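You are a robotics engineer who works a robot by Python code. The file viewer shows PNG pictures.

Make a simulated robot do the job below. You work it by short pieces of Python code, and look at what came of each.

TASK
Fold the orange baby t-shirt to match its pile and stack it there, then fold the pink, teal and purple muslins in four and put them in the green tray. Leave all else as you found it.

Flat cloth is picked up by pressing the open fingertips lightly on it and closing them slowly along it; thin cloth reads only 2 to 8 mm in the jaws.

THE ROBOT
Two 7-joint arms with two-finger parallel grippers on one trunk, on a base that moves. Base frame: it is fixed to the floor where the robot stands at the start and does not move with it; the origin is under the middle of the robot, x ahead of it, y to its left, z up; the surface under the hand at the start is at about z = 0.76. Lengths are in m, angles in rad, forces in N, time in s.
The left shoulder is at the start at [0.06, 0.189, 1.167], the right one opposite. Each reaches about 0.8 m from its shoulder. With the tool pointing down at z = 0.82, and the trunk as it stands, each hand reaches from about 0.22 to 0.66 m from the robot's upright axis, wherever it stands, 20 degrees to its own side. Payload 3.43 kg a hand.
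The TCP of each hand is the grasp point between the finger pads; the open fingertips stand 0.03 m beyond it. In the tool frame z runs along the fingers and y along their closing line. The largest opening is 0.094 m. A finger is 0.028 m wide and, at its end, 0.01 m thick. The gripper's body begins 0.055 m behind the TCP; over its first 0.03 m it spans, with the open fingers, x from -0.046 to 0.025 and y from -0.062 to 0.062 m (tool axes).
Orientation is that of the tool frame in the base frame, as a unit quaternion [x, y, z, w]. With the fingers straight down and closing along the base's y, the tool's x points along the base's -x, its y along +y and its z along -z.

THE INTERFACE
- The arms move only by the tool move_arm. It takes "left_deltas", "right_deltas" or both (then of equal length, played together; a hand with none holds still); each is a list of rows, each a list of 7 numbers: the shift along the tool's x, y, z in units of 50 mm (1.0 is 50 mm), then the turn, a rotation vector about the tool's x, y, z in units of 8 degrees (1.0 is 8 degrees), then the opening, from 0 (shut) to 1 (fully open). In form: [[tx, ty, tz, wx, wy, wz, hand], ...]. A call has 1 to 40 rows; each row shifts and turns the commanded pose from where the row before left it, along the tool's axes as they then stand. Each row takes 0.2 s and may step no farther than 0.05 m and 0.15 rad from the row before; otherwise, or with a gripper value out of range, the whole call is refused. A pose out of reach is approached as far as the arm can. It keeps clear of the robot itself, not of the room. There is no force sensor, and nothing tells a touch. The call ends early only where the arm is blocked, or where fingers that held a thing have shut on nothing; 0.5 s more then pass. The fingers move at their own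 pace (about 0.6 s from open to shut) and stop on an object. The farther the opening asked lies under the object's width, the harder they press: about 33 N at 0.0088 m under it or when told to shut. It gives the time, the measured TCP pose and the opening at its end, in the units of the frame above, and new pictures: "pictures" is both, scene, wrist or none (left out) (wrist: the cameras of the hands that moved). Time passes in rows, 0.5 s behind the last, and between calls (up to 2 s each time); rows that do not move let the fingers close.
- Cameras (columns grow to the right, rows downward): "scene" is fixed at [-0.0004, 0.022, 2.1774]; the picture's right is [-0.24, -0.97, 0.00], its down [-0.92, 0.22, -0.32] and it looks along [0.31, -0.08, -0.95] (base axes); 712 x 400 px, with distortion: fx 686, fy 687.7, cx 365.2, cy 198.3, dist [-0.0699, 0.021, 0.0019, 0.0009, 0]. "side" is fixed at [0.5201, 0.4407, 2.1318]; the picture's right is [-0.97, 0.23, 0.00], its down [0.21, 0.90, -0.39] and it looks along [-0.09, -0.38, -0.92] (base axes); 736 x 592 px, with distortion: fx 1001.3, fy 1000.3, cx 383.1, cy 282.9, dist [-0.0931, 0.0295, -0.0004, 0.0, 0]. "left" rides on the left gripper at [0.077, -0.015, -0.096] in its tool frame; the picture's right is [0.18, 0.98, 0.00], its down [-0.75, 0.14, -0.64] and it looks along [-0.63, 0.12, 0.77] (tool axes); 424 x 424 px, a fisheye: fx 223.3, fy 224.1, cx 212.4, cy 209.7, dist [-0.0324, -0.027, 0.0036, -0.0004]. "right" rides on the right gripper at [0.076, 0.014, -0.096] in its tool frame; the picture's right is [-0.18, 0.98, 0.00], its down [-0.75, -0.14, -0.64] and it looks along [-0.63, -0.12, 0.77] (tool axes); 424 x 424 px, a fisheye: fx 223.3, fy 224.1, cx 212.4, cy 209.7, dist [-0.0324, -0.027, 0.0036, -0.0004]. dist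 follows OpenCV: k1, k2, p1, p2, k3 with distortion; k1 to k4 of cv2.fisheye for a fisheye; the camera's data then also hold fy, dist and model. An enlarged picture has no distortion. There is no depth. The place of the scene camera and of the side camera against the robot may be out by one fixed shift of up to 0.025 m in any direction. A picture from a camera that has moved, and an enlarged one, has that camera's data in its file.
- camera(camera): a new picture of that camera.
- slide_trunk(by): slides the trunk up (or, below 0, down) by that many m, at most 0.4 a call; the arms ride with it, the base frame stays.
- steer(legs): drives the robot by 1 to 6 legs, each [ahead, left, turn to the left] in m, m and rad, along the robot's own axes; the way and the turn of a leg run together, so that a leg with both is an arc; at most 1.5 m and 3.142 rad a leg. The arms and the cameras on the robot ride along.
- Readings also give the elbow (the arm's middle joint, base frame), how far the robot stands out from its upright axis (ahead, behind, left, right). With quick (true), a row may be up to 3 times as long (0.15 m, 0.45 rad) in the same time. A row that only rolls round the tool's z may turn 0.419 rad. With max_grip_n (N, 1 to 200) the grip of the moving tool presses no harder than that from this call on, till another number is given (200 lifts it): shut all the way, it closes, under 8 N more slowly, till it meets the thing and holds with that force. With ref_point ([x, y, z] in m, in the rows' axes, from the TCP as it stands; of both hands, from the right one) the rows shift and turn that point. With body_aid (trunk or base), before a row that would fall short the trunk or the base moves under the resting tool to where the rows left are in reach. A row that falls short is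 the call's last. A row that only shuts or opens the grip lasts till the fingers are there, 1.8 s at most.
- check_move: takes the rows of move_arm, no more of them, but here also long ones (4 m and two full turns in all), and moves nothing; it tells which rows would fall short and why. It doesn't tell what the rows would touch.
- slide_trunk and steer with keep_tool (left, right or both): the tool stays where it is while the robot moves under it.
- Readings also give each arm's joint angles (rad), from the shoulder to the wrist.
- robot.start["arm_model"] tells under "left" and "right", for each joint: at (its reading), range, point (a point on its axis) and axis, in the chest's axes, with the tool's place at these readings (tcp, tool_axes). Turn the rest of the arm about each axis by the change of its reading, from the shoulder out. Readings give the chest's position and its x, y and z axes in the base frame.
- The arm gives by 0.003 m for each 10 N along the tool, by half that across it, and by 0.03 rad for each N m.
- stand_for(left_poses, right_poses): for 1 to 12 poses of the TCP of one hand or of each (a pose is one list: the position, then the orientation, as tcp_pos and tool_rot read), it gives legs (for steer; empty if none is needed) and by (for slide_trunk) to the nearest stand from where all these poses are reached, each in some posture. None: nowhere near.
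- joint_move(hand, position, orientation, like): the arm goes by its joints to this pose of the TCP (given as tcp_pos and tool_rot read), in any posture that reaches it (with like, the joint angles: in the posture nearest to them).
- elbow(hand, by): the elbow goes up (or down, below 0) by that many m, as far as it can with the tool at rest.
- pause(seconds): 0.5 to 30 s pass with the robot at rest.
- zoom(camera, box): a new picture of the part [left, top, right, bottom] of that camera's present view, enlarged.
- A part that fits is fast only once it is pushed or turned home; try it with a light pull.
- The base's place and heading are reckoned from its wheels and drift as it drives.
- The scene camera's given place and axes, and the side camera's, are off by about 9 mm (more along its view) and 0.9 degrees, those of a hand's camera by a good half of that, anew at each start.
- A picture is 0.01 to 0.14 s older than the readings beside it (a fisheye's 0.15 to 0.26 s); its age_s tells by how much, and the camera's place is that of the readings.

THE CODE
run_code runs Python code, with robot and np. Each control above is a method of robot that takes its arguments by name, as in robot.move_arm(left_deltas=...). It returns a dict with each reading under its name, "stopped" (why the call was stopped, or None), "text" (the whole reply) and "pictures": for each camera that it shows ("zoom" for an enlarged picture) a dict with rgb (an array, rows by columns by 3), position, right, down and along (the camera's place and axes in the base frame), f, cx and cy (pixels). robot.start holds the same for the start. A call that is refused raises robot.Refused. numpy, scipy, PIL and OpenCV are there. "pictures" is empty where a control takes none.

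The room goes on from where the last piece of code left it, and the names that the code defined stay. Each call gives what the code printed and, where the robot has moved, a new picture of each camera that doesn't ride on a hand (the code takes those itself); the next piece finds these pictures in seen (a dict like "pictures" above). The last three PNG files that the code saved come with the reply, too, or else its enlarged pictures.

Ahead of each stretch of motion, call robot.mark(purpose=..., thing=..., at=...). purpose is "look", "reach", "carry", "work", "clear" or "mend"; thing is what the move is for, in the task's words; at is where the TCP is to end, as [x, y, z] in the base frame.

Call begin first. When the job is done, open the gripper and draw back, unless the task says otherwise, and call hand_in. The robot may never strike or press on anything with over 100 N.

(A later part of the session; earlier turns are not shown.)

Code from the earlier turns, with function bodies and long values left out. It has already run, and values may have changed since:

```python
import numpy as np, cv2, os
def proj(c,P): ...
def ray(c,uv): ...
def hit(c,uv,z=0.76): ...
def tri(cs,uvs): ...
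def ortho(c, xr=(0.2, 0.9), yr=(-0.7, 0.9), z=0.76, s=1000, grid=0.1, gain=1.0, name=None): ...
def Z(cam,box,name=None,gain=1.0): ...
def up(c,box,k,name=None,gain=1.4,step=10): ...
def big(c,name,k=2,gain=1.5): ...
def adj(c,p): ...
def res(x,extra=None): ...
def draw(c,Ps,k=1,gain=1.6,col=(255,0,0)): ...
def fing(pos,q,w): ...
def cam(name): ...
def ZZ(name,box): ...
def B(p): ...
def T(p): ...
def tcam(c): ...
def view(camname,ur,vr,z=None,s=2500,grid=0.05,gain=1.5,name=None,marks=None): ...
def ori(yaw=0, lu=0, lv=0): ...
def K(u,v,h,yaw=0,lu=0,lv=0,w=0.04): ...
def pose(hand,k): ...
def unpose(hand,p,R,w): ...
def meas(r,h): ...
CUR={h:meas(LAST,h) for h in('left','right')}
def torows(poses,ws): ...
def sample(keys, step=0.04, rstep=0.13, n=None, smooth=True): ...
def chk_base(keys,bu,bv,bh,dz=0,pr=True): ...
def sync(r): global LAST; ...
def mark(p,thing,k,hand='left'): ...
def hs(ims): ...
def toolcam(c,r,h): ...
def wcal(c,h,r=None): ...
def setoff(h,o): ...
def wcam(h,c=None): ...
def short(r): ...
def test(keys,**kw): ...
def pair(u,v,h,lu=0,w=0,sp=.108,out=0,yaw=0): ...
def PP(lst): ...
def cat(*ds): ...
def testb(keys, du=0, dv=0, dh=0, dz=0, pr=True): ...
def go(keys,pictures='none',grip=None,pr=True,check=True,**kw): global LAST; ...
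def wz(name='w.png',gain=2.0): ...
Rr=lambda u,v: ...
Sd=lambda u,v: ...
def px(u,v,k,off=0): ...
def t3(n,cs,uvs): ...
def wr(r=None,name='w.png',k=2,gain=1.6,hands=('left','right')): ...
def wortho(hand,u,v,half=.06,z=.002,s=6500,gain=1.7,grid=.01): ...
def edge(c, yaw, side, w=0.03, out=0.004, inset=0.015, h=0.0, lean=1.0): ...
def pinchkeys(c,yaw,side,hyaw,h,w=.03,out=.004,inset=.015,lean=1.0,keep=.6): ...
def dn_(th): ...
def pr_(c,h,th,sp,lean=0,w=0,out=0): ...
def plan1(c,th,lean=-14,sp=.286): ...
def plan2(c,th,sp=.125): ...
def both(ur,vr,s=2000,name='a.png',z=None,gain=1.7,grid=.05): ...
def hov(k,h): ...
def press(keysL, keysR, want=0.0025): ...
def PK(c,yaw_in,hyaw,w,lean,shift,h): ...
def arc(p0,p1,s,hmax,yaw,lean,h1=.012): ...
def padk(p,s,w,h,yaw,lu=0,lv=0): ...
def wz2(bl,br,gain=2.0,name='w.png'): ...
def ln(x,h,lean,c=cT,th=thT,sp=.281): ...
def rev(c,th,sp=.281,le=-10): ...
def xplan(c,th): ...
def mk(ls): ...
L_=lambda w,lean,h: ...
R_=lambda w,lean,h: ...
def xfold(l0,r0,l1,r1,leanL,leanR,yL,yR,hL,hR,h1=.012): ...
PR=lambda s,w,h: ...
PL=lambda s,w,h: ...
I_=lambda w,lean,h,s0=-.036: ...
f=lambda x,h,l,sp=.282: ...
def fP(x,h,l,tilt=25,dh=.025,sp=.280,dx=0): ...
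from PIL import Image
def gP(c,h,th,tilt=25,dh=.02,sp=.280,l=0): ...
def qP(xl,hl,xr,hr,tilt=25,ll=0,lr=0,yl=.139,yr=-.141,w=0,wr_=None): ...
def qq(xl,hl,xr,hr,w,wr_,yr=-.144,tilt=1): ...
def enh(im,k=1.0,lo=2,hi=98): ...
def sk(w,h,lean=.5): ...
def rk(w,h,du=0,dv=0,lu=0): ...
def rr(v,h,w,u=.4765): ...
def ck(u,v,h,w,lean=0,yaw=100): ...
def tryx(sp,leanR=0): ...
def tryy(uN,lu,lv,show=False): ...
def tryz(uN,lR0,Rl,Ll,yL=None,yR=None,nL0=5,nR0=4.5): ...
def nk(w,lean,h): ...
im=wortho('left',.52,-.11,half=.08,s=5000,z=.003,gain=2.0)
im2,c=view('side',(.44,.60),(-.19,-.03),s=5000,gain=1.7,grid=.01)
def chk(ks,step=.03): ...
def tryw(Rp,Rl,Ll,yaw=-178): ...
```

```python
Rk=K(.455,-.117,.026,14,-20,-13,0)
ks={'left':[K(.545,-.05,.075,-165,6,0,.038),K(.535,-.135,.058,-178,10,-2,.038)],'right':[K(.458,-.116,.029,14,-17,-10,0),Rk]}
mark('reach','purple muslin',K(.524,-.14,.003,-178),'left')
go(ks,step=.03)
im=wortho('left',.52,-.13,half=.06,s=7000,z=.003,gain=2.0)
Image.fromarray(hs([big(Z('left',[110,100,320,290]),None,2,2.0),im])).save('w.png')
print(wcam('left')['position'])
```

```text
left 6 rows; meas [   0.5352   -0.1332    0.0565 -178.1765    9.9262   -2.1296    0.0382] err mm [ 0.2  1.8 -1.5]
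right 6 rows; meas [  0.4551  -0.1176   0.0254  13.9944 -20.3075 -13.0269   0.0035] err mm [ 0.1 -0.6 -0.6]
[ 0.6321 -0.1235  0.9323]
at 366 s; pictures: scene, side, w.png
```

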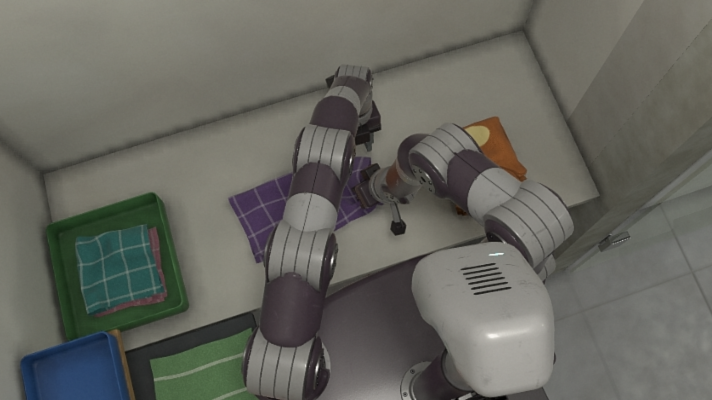

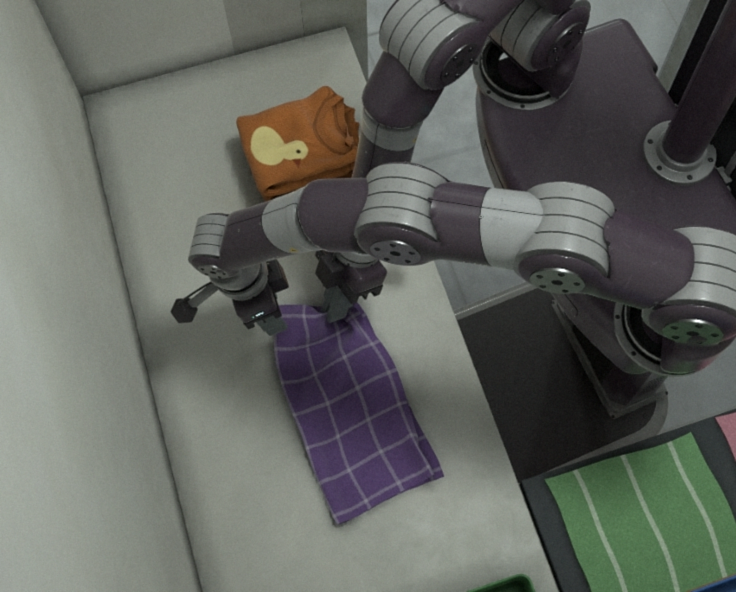

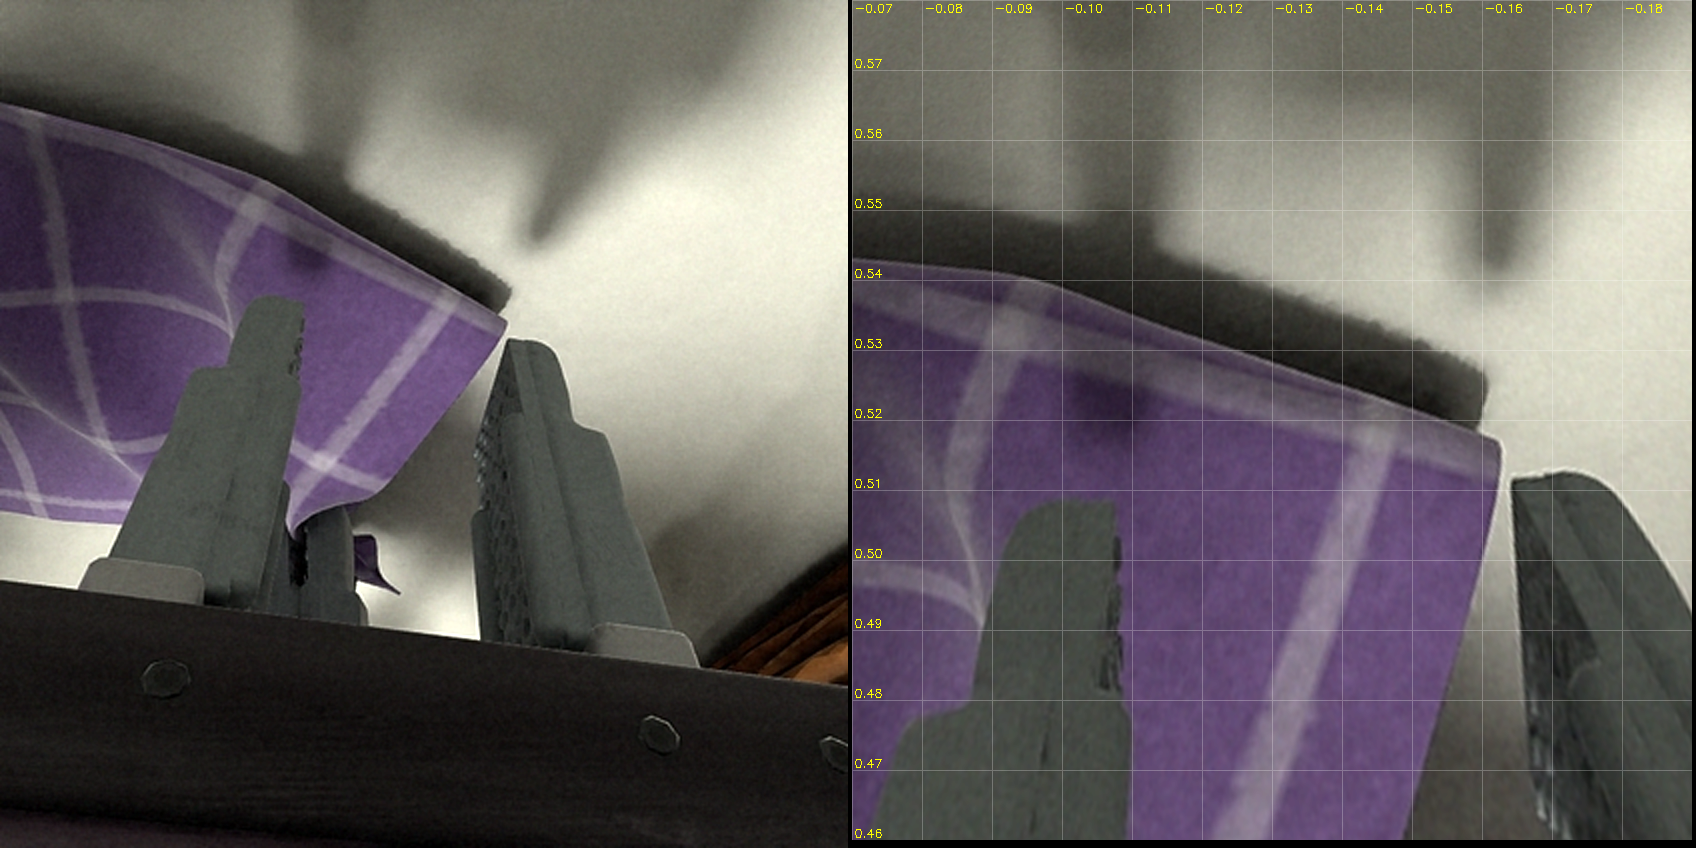

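```python
def fk(w,h,lv,u=.519,vi=-.131): return K(u,vi-w/2,h,-180,10,lv,w)
go({'left':[K(.524,-.148,.04,-179,10,-2.5,.038),fk(.038,.018,-2.5),fk(.038,.005,-2.5)]},step=.014)
im=wortho('left',.52,-.14,half=.05,s=8400,z=.003,gain=2.0)
Image.fromarray(hs([big(Z('left',[130,110,300,260]),None,2,2.0),im])).save('w.png')
```

```text
left 5 rows; meas [  0.5185  -0.1478   0.0059 179.6342   9.8608  -2.7772   0.0382] err mm [-0.5  2.2  0.9]
at 368 s; pictures: scene, side, w.png
```

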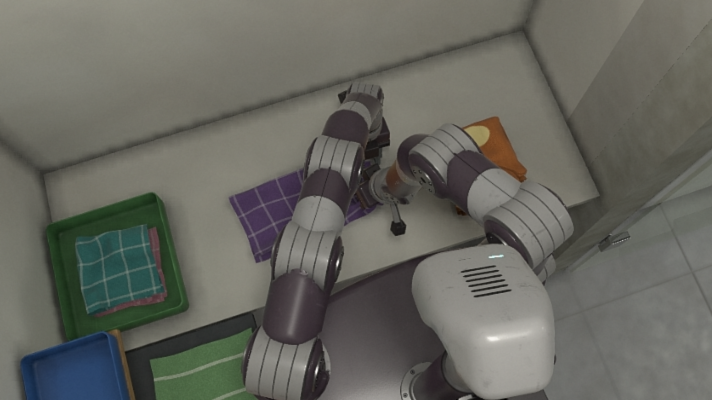

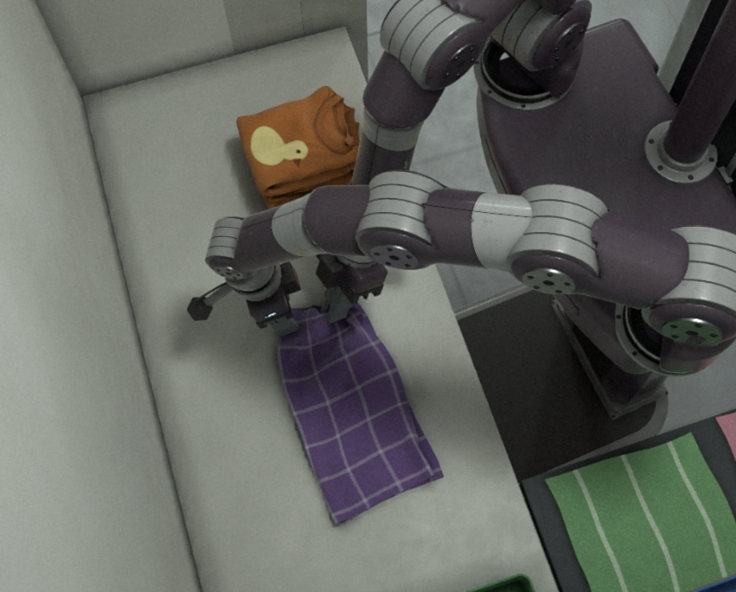

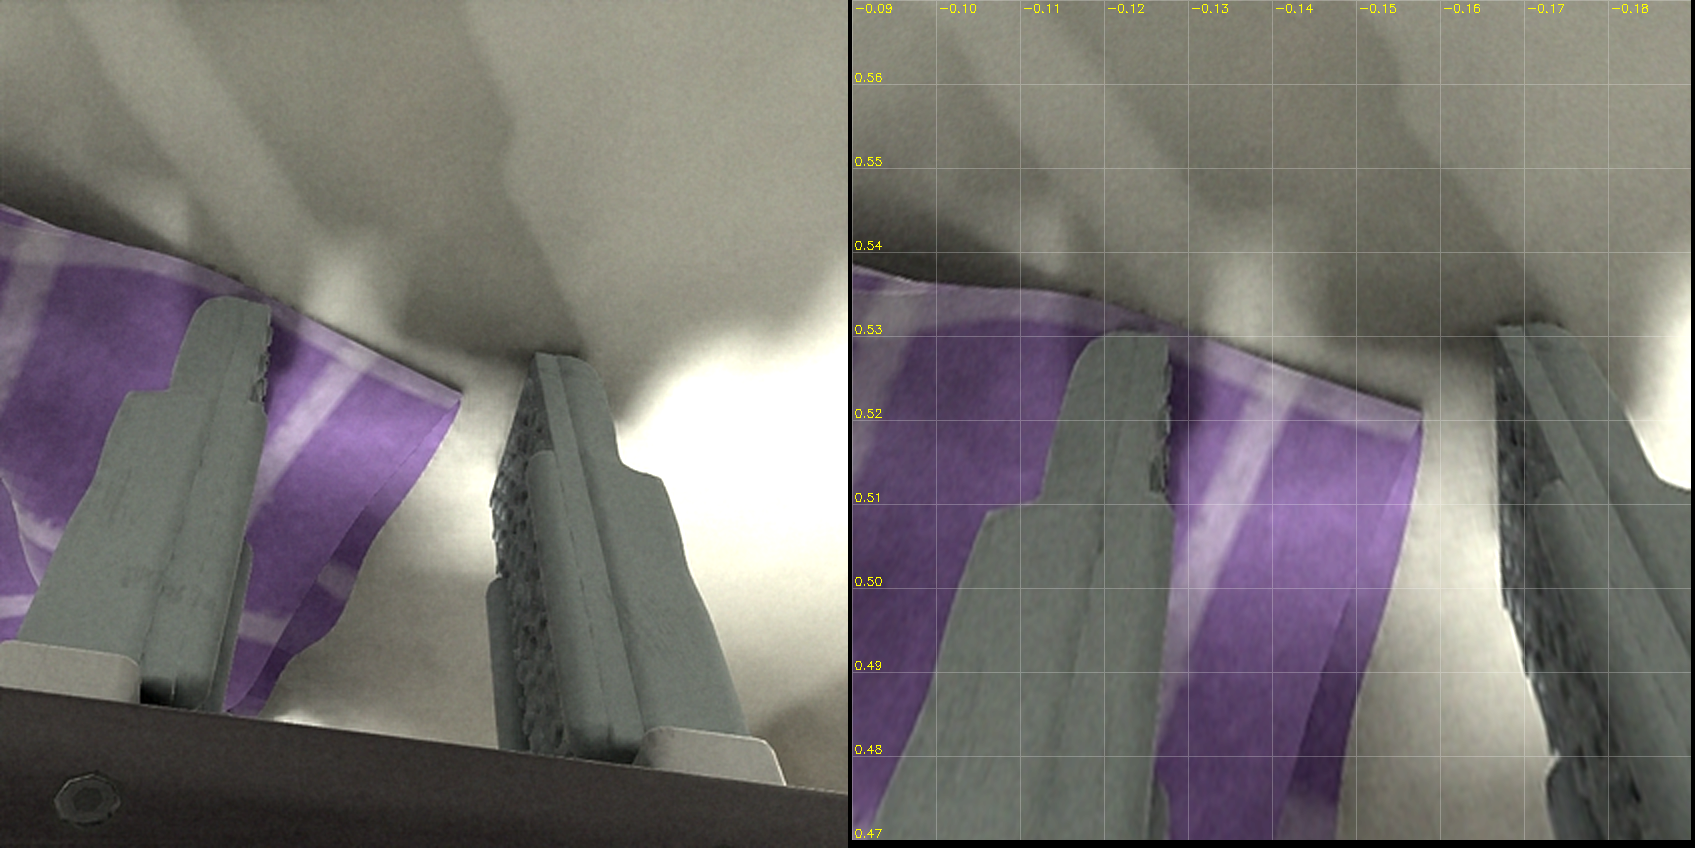

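```python
go({'left':[fk(.027,.0035,-3.2),fk(.017,.0035,-4)]},n=[2,3])
a=big(Z('left',[150,120,290,240]),None,1.8,2.0)
go({'left':[fk(0,.004,-5),fk(0,.004,-5)]},n=[3,1])
b=big(Z('left',[150,120,290,240]),None,1.8,2.0)
Image.fromarray(hs([a,b])).save('w.png')
both((.35,.61),(-.24,.20),s=1900,gain=1.8)
```

```text
left 5 rows; meas [  0.5202  -0.1418   0.0057 179.4042   9.5981  -3.3588   0.0175] err mm [ 1.2 -2.3  2.2]
left 4 rows; meas [  0.5207  -0.1318   0.0053 179.2892   9.2997  -4.6171   0.0008] err mm [ 1.7 -0.8  1.3]
at 370 s; pictures: scene, side, w.png, a.png
```

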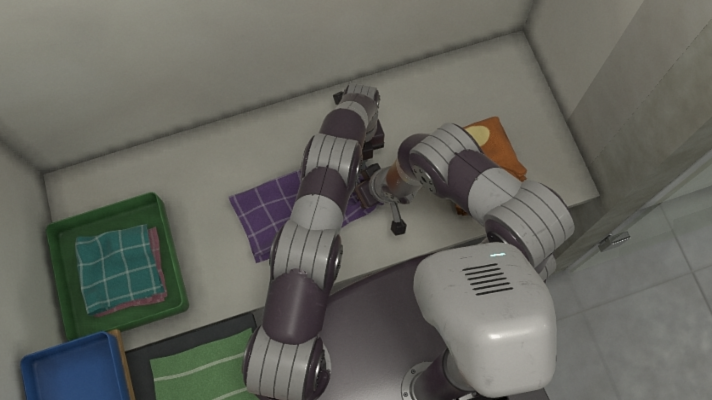

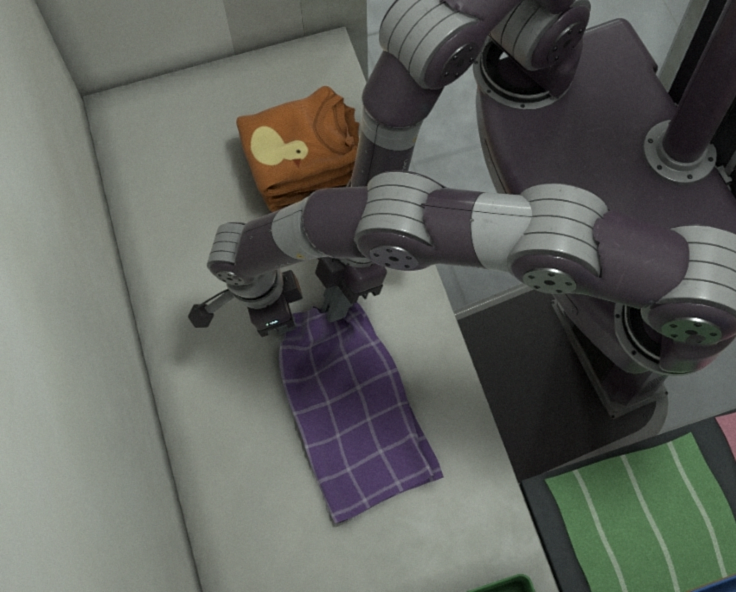

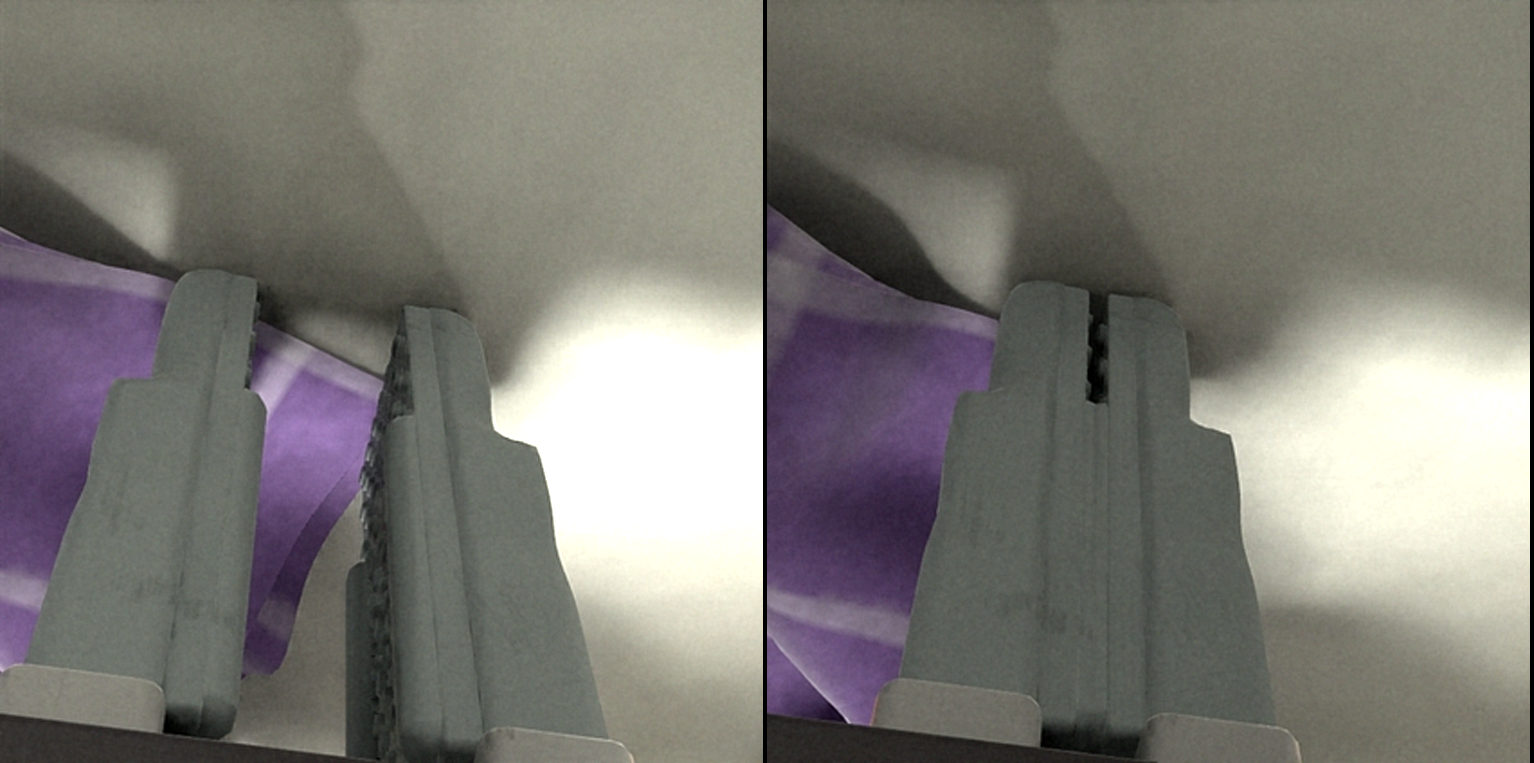

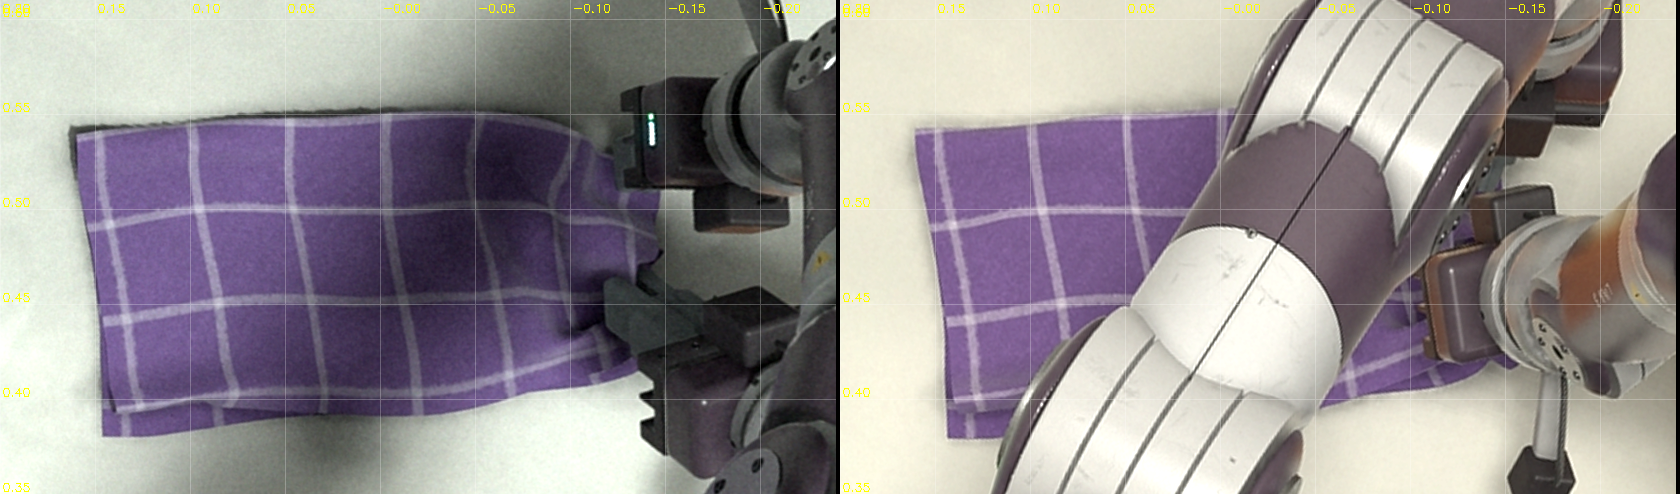

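```python
Rk=K(.453,-.118,.02,14,-26,-15,0)
ks={'left':[K(.526,-.136,.02,-180,9,-3,.012),K(.524,-.143,.042,-182,3,-2.2,.036)],'right':[K(.454,-.117,.023,14,-24,-14,0),Rk]}
kt=cat(ks,{'left':[K(.508,-.143,.02,-184,1,-2.2,.036),K(.508,-.143,.001,-184,1,-2.2,.036),K(.508,-.125,.001,-184,1,-5,0)],'right':[Rk]*3})
print(chk(kt,step=.01))
if chk(kt,step=.01)[0]:
    mark('mend','purple muslin',K(.51,-.14,.002,-180),'left')
    go(ks,step=.02)
    im=wortho('left',.51,-.13,half=.06,s=7000,z=.003,gain=2.0)
    Image.fromarray(hs([big(Z('left',[110,100,320,290]),None,2,2.0),im])).save('w.png')
    print(wcam('left')['position'])
    view('side',(.42,.58),(-.19,-.03),s=5000,gain=1.9,grid=.01,name='a.png')
```

```text
(False, 12, 'right hand would fall short: row 2 (row 2: joint 3, 5 at its end (1 is at the shoulder); short by 0.004 m and 0.035 rad')
at 370 s; pictures: scene, side
```

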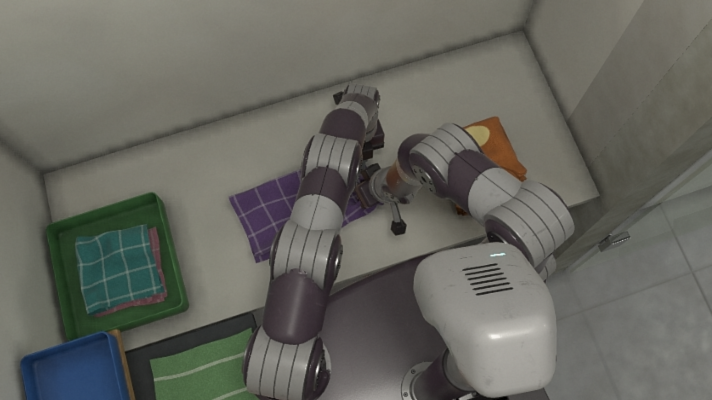

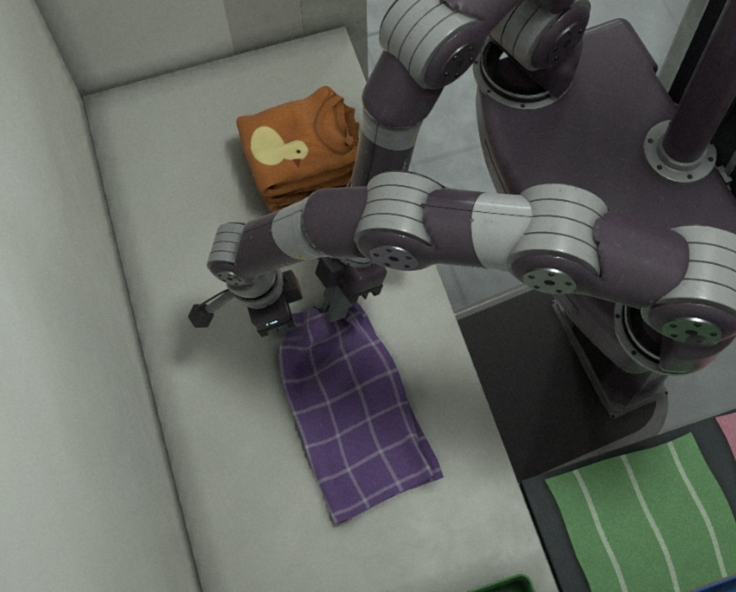

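```python
from scipy.spatial.transform import Rotation as Rot_
from scipy.spatial import cKDTree
def cloud(h,k):
    p,R=pose(h,k)
    R=R.as_matrix() if hasattr(R,'as_matrix') else (np.array(R) if np.shape(R)==(3,3) else Rot_.from_quat(R).as_matrix())
    g=lambda a,b,s=.003:np.linspace(a,b,int((b-a)/s)+2)
    P=[np.stack(np.meshgrid(g(-.046,-.025),g(-.03,.03),g(-.115,-.055)),-1).reshape(-1,3),np.stack(np.meshgrid(g(-.026,.026,.005),g(-.062,.062,.005),g(-.115,-.055,.005)),-1).reshape(-1,3)]
    return np.vstack(P)@R.T+p
def gap(L,R): return cKDTree(cloud('left',L)).query(cloud('right',R))[0].min()
print('now',gap(CUR['left'],CUR['right']))
for Rk in (K(.453,-.118,.02,14,-22,-14,0),K(.453,-.118,.02,0,-22,-14,0),K(.453,-.118,.02,0,-23,-6,0),K(.453,-.118,.02,-10,-23,-6,0),K(.453,-.118,.02,0,-24,0,0),K(.453,-.118,.02,0,-27,0,0)):
    Ls=[K(.524,-.143,.035,-185,8,-2.2,.036),K(.509,-.143,.02,-190,5,-2.2,.036),K(.509,-.143,.002,-190,5,-2.2,.036),K(.512,-.125,.002,-190,5,-5,0)]
    print(Rk[3:6],np.round([gap(L,Rk) for L in Ls],4),chk({'left':Ls,'right':[Rk]*4},step=.01))
```

```text
now 0.01834081537204318
[ 14. -22. -14.] [0.0245 0.001  0.0016 0.0034] (True, 11, 'every row is in reach')
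[  0. -22. -14.] [0.0299 0.0035 0.0043 0.0079] (True, 11, 'every row is in reach')
[  0. -23.  -6.] [0.0311 0.0071 0.0088 0.0102] (False, 11, 'right hand would fall short: row 1, 2 (row 1: joint 3, 5 at its end (1 is at the shoulder); short by 0.004 m and 0.052 rad')
[-10. -23.  -6.] [0.0307 0.0107 0.0124 0.0138] (False, 12, 'right hand would fall short: row 1, 2, 3 (row 1: joint 3, 5 at its end (1 is at the shoulder); short by 0.003 m and 0.07 rad')
[  0. -24.   0.] [0.0329 0.0114 0.0131 0.0139] (False, 11, 'right hand would fall short: row 1, 2, 3 (row 1: joint 3, 5 at its end (1 is at the shoulder); short by 0.004 m and 0.105 rad')
[  0. -27.   0.] [0.0376 0.0164 0.018  0.0189] (False, 11, 'right hand would fall short: row 1, 2, 3 (row 1: joint 3, 5 at its end (1 is at the shoulder); short by 0.004 m and 0.105 rad')
at 370 s; pictures: scene, side
```

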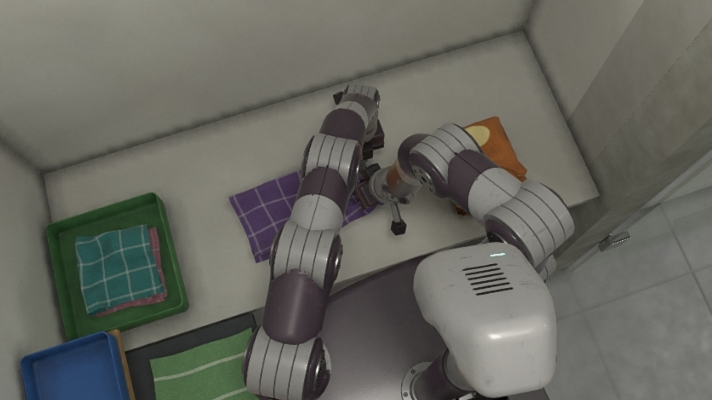

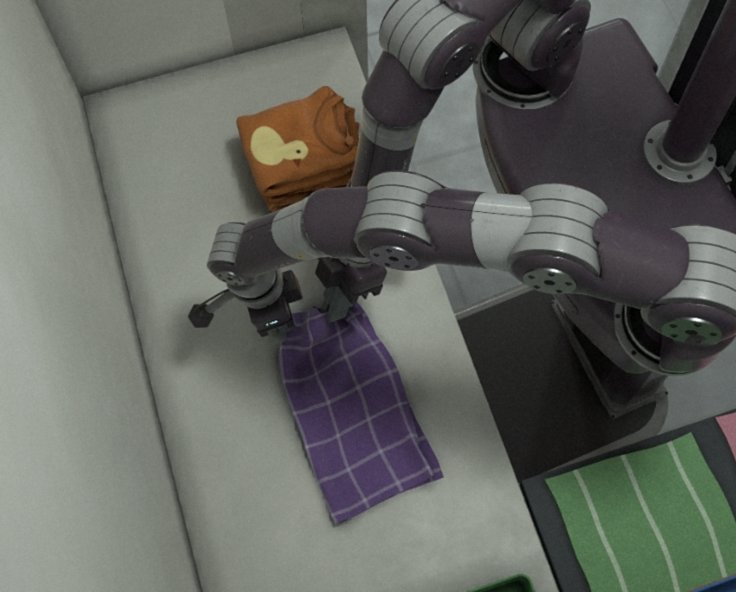

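```python
Ls=[K(.524,-.143,.035,-185,9,-2.2,.036),K(.509,-.143,.02,-192,7,-3.5,.036),K(.509,-.143,.002,-192,7,-3.5,.036),K(.512,-.125,.002,-192,7,-6,0)]
for h_ in (.02,.03):
 for lu,lv in ((-22,-14),(-24,-18),(-26,-22),(-29,-26),(-32,-32)):
  for yaw in (0,-12):
    Rk=K(.454,-.117,h_,yaw,lu,lv,0)
    print(h_,Rk[3:6],np.round([gap(L,Rk) for L in Ls[1:]],4),chk({'left':Ls,'right':[Rk]*4},step=.01)[::2])
```

```text
0.02 [  0. -22. -14.] [0.0052 0.0056 0.0097] (True, 'every row is in reach')
0.02 [-12. -22. -14.] [0.0095 0.0102 0.0117] (True, 'every row is in reach')
0.02 [  0. -24. -18.] [0.0084 0.0083 0.0128] (True, 'every row is in reach')
0.02 [-12. -24. -18.] [0.0113 0.0118 0.0137] (True, 'every row is in reach')
0.02 [  0. -26. -22.] [0.0116 0.0112 0.0161] (True, 'every row is in reach')
0.02 [-12. -26. -22.] [0.0132 0.0135 0.0158] (True, 'every row is in reach')
0.02 [  0. -29. -26.] [0.0163 0.0157 0.021 ] (True, 'every row is in reach')
0.02 [-12. -29. -26.] [0.0167 0.0169 0.0199] (True, 'every row is in reach')
0.02 [  0. -32. -32.] [0.0213 0.0203 0.0264] (True, 'every row is in reach')
0.02 [-12. -32. -32.] [0.0198 0.0202 0.024 ] (True, 'every row is in reach')
0.03 [  0. -22. -14.] [0.0047 0.0068 0.0109] (True, 'every row is in reach')
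0.03 [-12. -22. -14.] [0.0092 0.0116 0.0131] (True, 'every row is in reach')
0.03 [  0. -24. -18.] [0.0075 0.0096 0.0139] (True, 'every row is in reach')
0.03 [-12. -24. -18.] [0.0107 0.013  0.015 ] (True, 'every row is in reach')
0.03 [  0. -26. -22.] [0.0103 0.0123 0.0171] (True, 'every row is in reach')
0.03 [-12. -26. -22.] [0.0125 0.0148 0.0171] (True, 'every row is in reach')
0.03 [  0. -29. -26.] [0.0148 0.0168 0.022 ] (True, 'every row is in reach')
0.03 [-12. -29. -26.] [0.016  0.0182 0.0211] (True, 'every row is in reach')
0.03 [  0. -32. -32.] [0.0195 0.0213 0.0273] (True, 'every row is in reach')
0.03 [-12. -32. -32.] [0.0193 0.0214 0.0251] (True, 'every row is in reach')
at 370 s; pictures: scene, side
```

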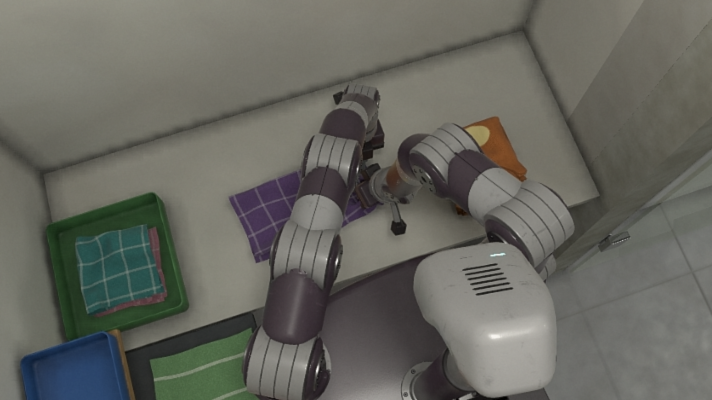

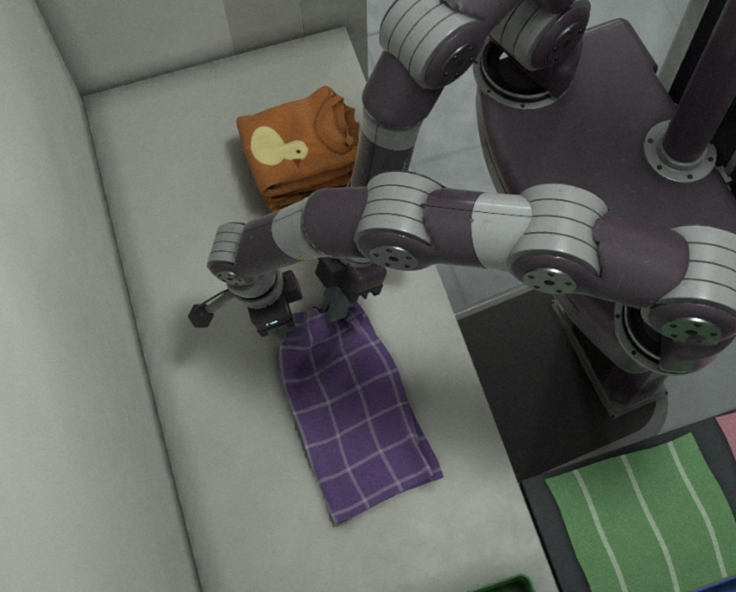

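```python
Rk=K(.455,-.117,.021,3,-29,-26,0)
ks={'left':[K(.526,-.136,.02,-182,9,-3,.012),K(.522,-.142,.04,-191,5,-3,.036)],'right':[K(.455,-.117,.024,9,-24,-19,0),Rk]}
mark('mend','purple muslin',K(.51,-.14,.002,-190),'left')
go(ks,step=.02)
im=wortho('left',.51,-.13,half=.06,s=7000,z=.003,gain=2.0)
Image.fromarray(hs([big(Z('left',[110,100,320,290]),None,2,2.0),im])).save('w.png')
print(wcam('left')['position'],gap(CUR['left'],CUR['right']))
view('side',(.42,.58),(-.19,-.03),s=5000,gain=1.9,grid=.01,name='a.png');
```

```text
left 4 rows; meas [  0.5213  -0.14     0.0375 168.7141   4.8588  -3.2531   0.0359] err mm [-0.7  2.  -2.5]
right 4 rows; meas [  0.455   -0.1177   0.021    3.084  -29.4754 -26.1107   0.0035] err mm [ 0.  -0.7  0. ]
[ 0.6091 -0.1506  0.92  ] 0.032284125629552275
at 372 s; pictures: scene, side, w.png, a.png
```

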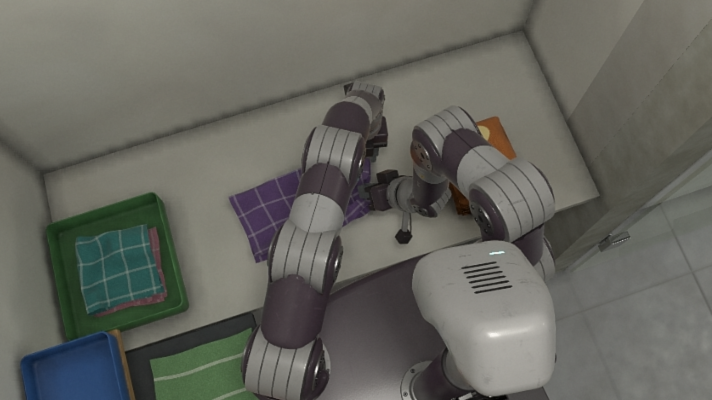

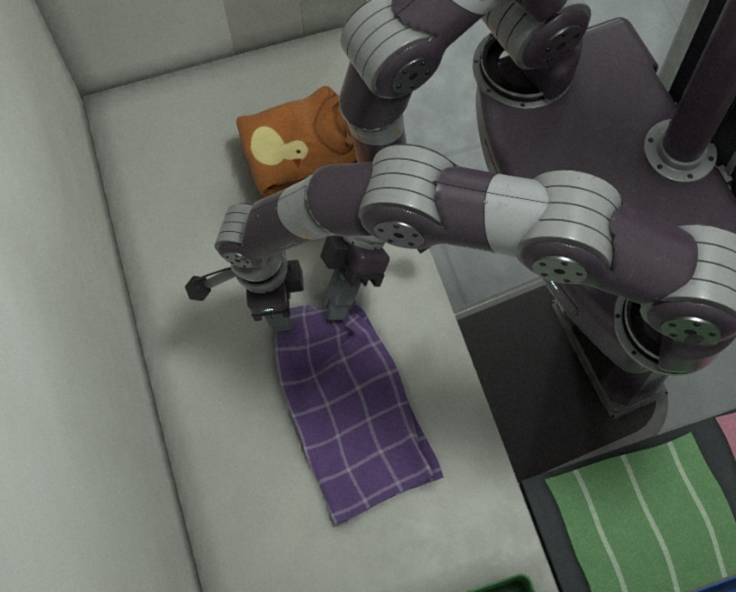

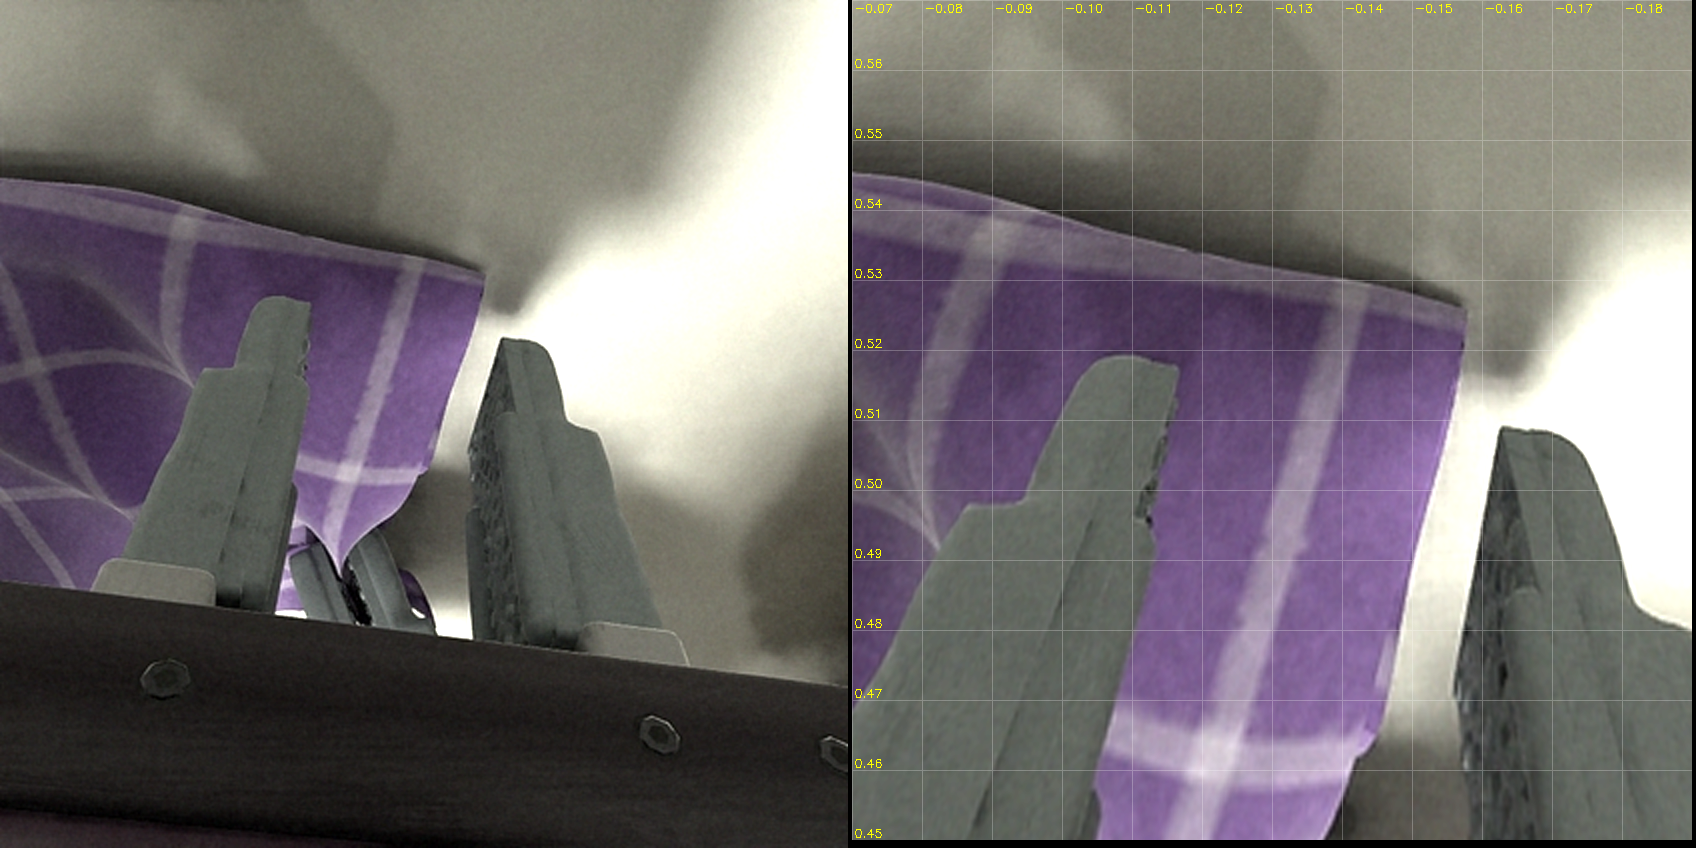

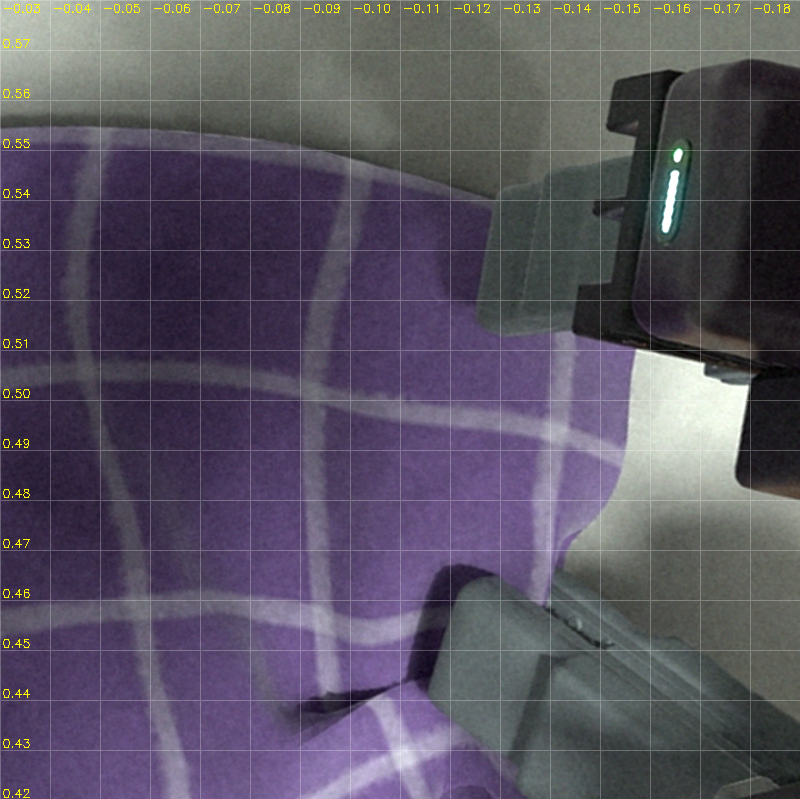

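```python
cF=np.array([.511,-.156]);dF,nF=dn_(-11)
def fk(w,lean,h):
    k=PK(cF,79,-191,w,lean,.030-w/2,h);k[4:6]+=3*dF;return k
print(gap(fk(.036,2.2,.002),Rk),gap(fk(.036,2.2,.02),Rk))
go({'left':[fk(.036,2.2,.02),fk(.036,2.2,.002)]},step=.012,n=[0,3])
a=big(Z('left',[140,110,290,240]),None,1.8,2.0)
go({'left':[fk(.021,3,.002)]},n=[4])
b=big(Z('left',[140,110,290,240]),None,1.8,2.0)
Image.fromarray(hs([a,b])).save('w.png')
```

```text
0.011190340001404947 0.011262351297849294
left 5 rows; meas [  0.513   -0.1419   0.0039 168.7202   2.0208  -2.8407   0.0355] err mm [-0.3  2.4  1.9]
left 4 rows; meas [  0.515   -0.1376   0.0038 168.3767   1.9448  -3.2995   0.0207] err mm [ 0.3 -0.7  1.8]
at 374 s; pictures: scene, side, w.png
```

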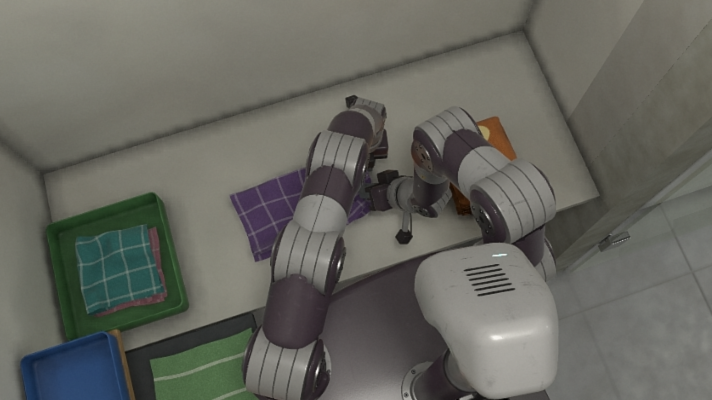

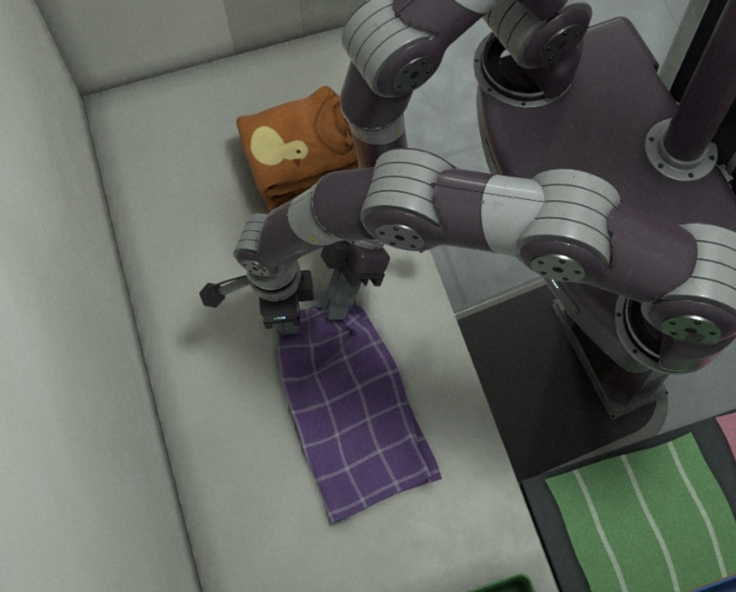

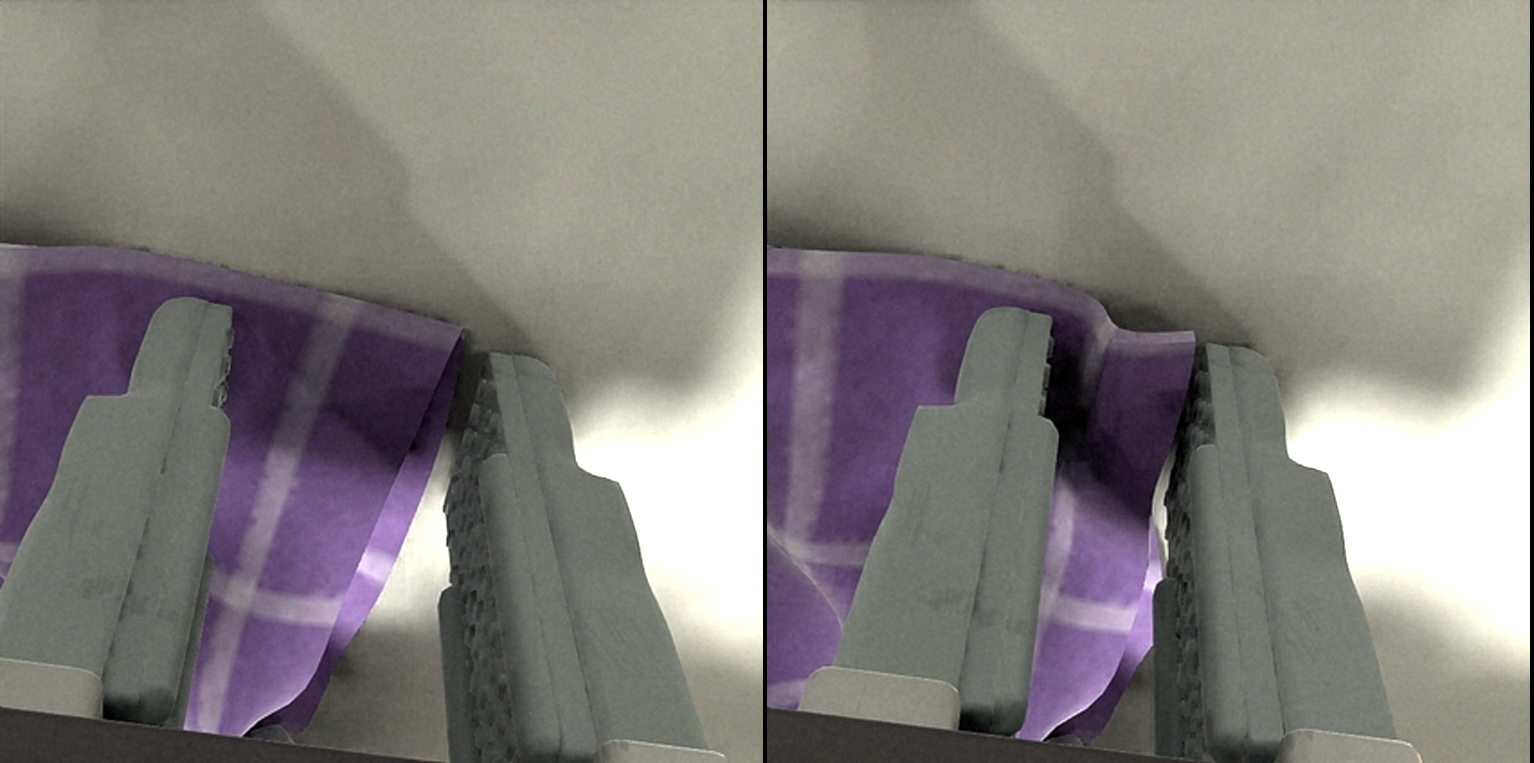

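```python
go({'left':[fk(.011,4,.002),fk(0,5,.0025),fk(0,5,.0025)]},n=[2,2,1])
b=big(Z('left',[140,110,290,240]),None,1.8,2.0)
Image.fromarray(b).save('w.png')
im,c=view('side',(.35,.61),(-.22,.20),s=3400,gain=1.9,grid=.02);Image.fromarray(im).save('a.png')
```

```text
left 5 rows; meas [  0.5173  -0.1261   0.004  168.8287   1.7625  -5.4674   0.0094] err mm [0.5 0.4 1.5]
at 376 s; pictures: scene, side, w.png, a.png
```

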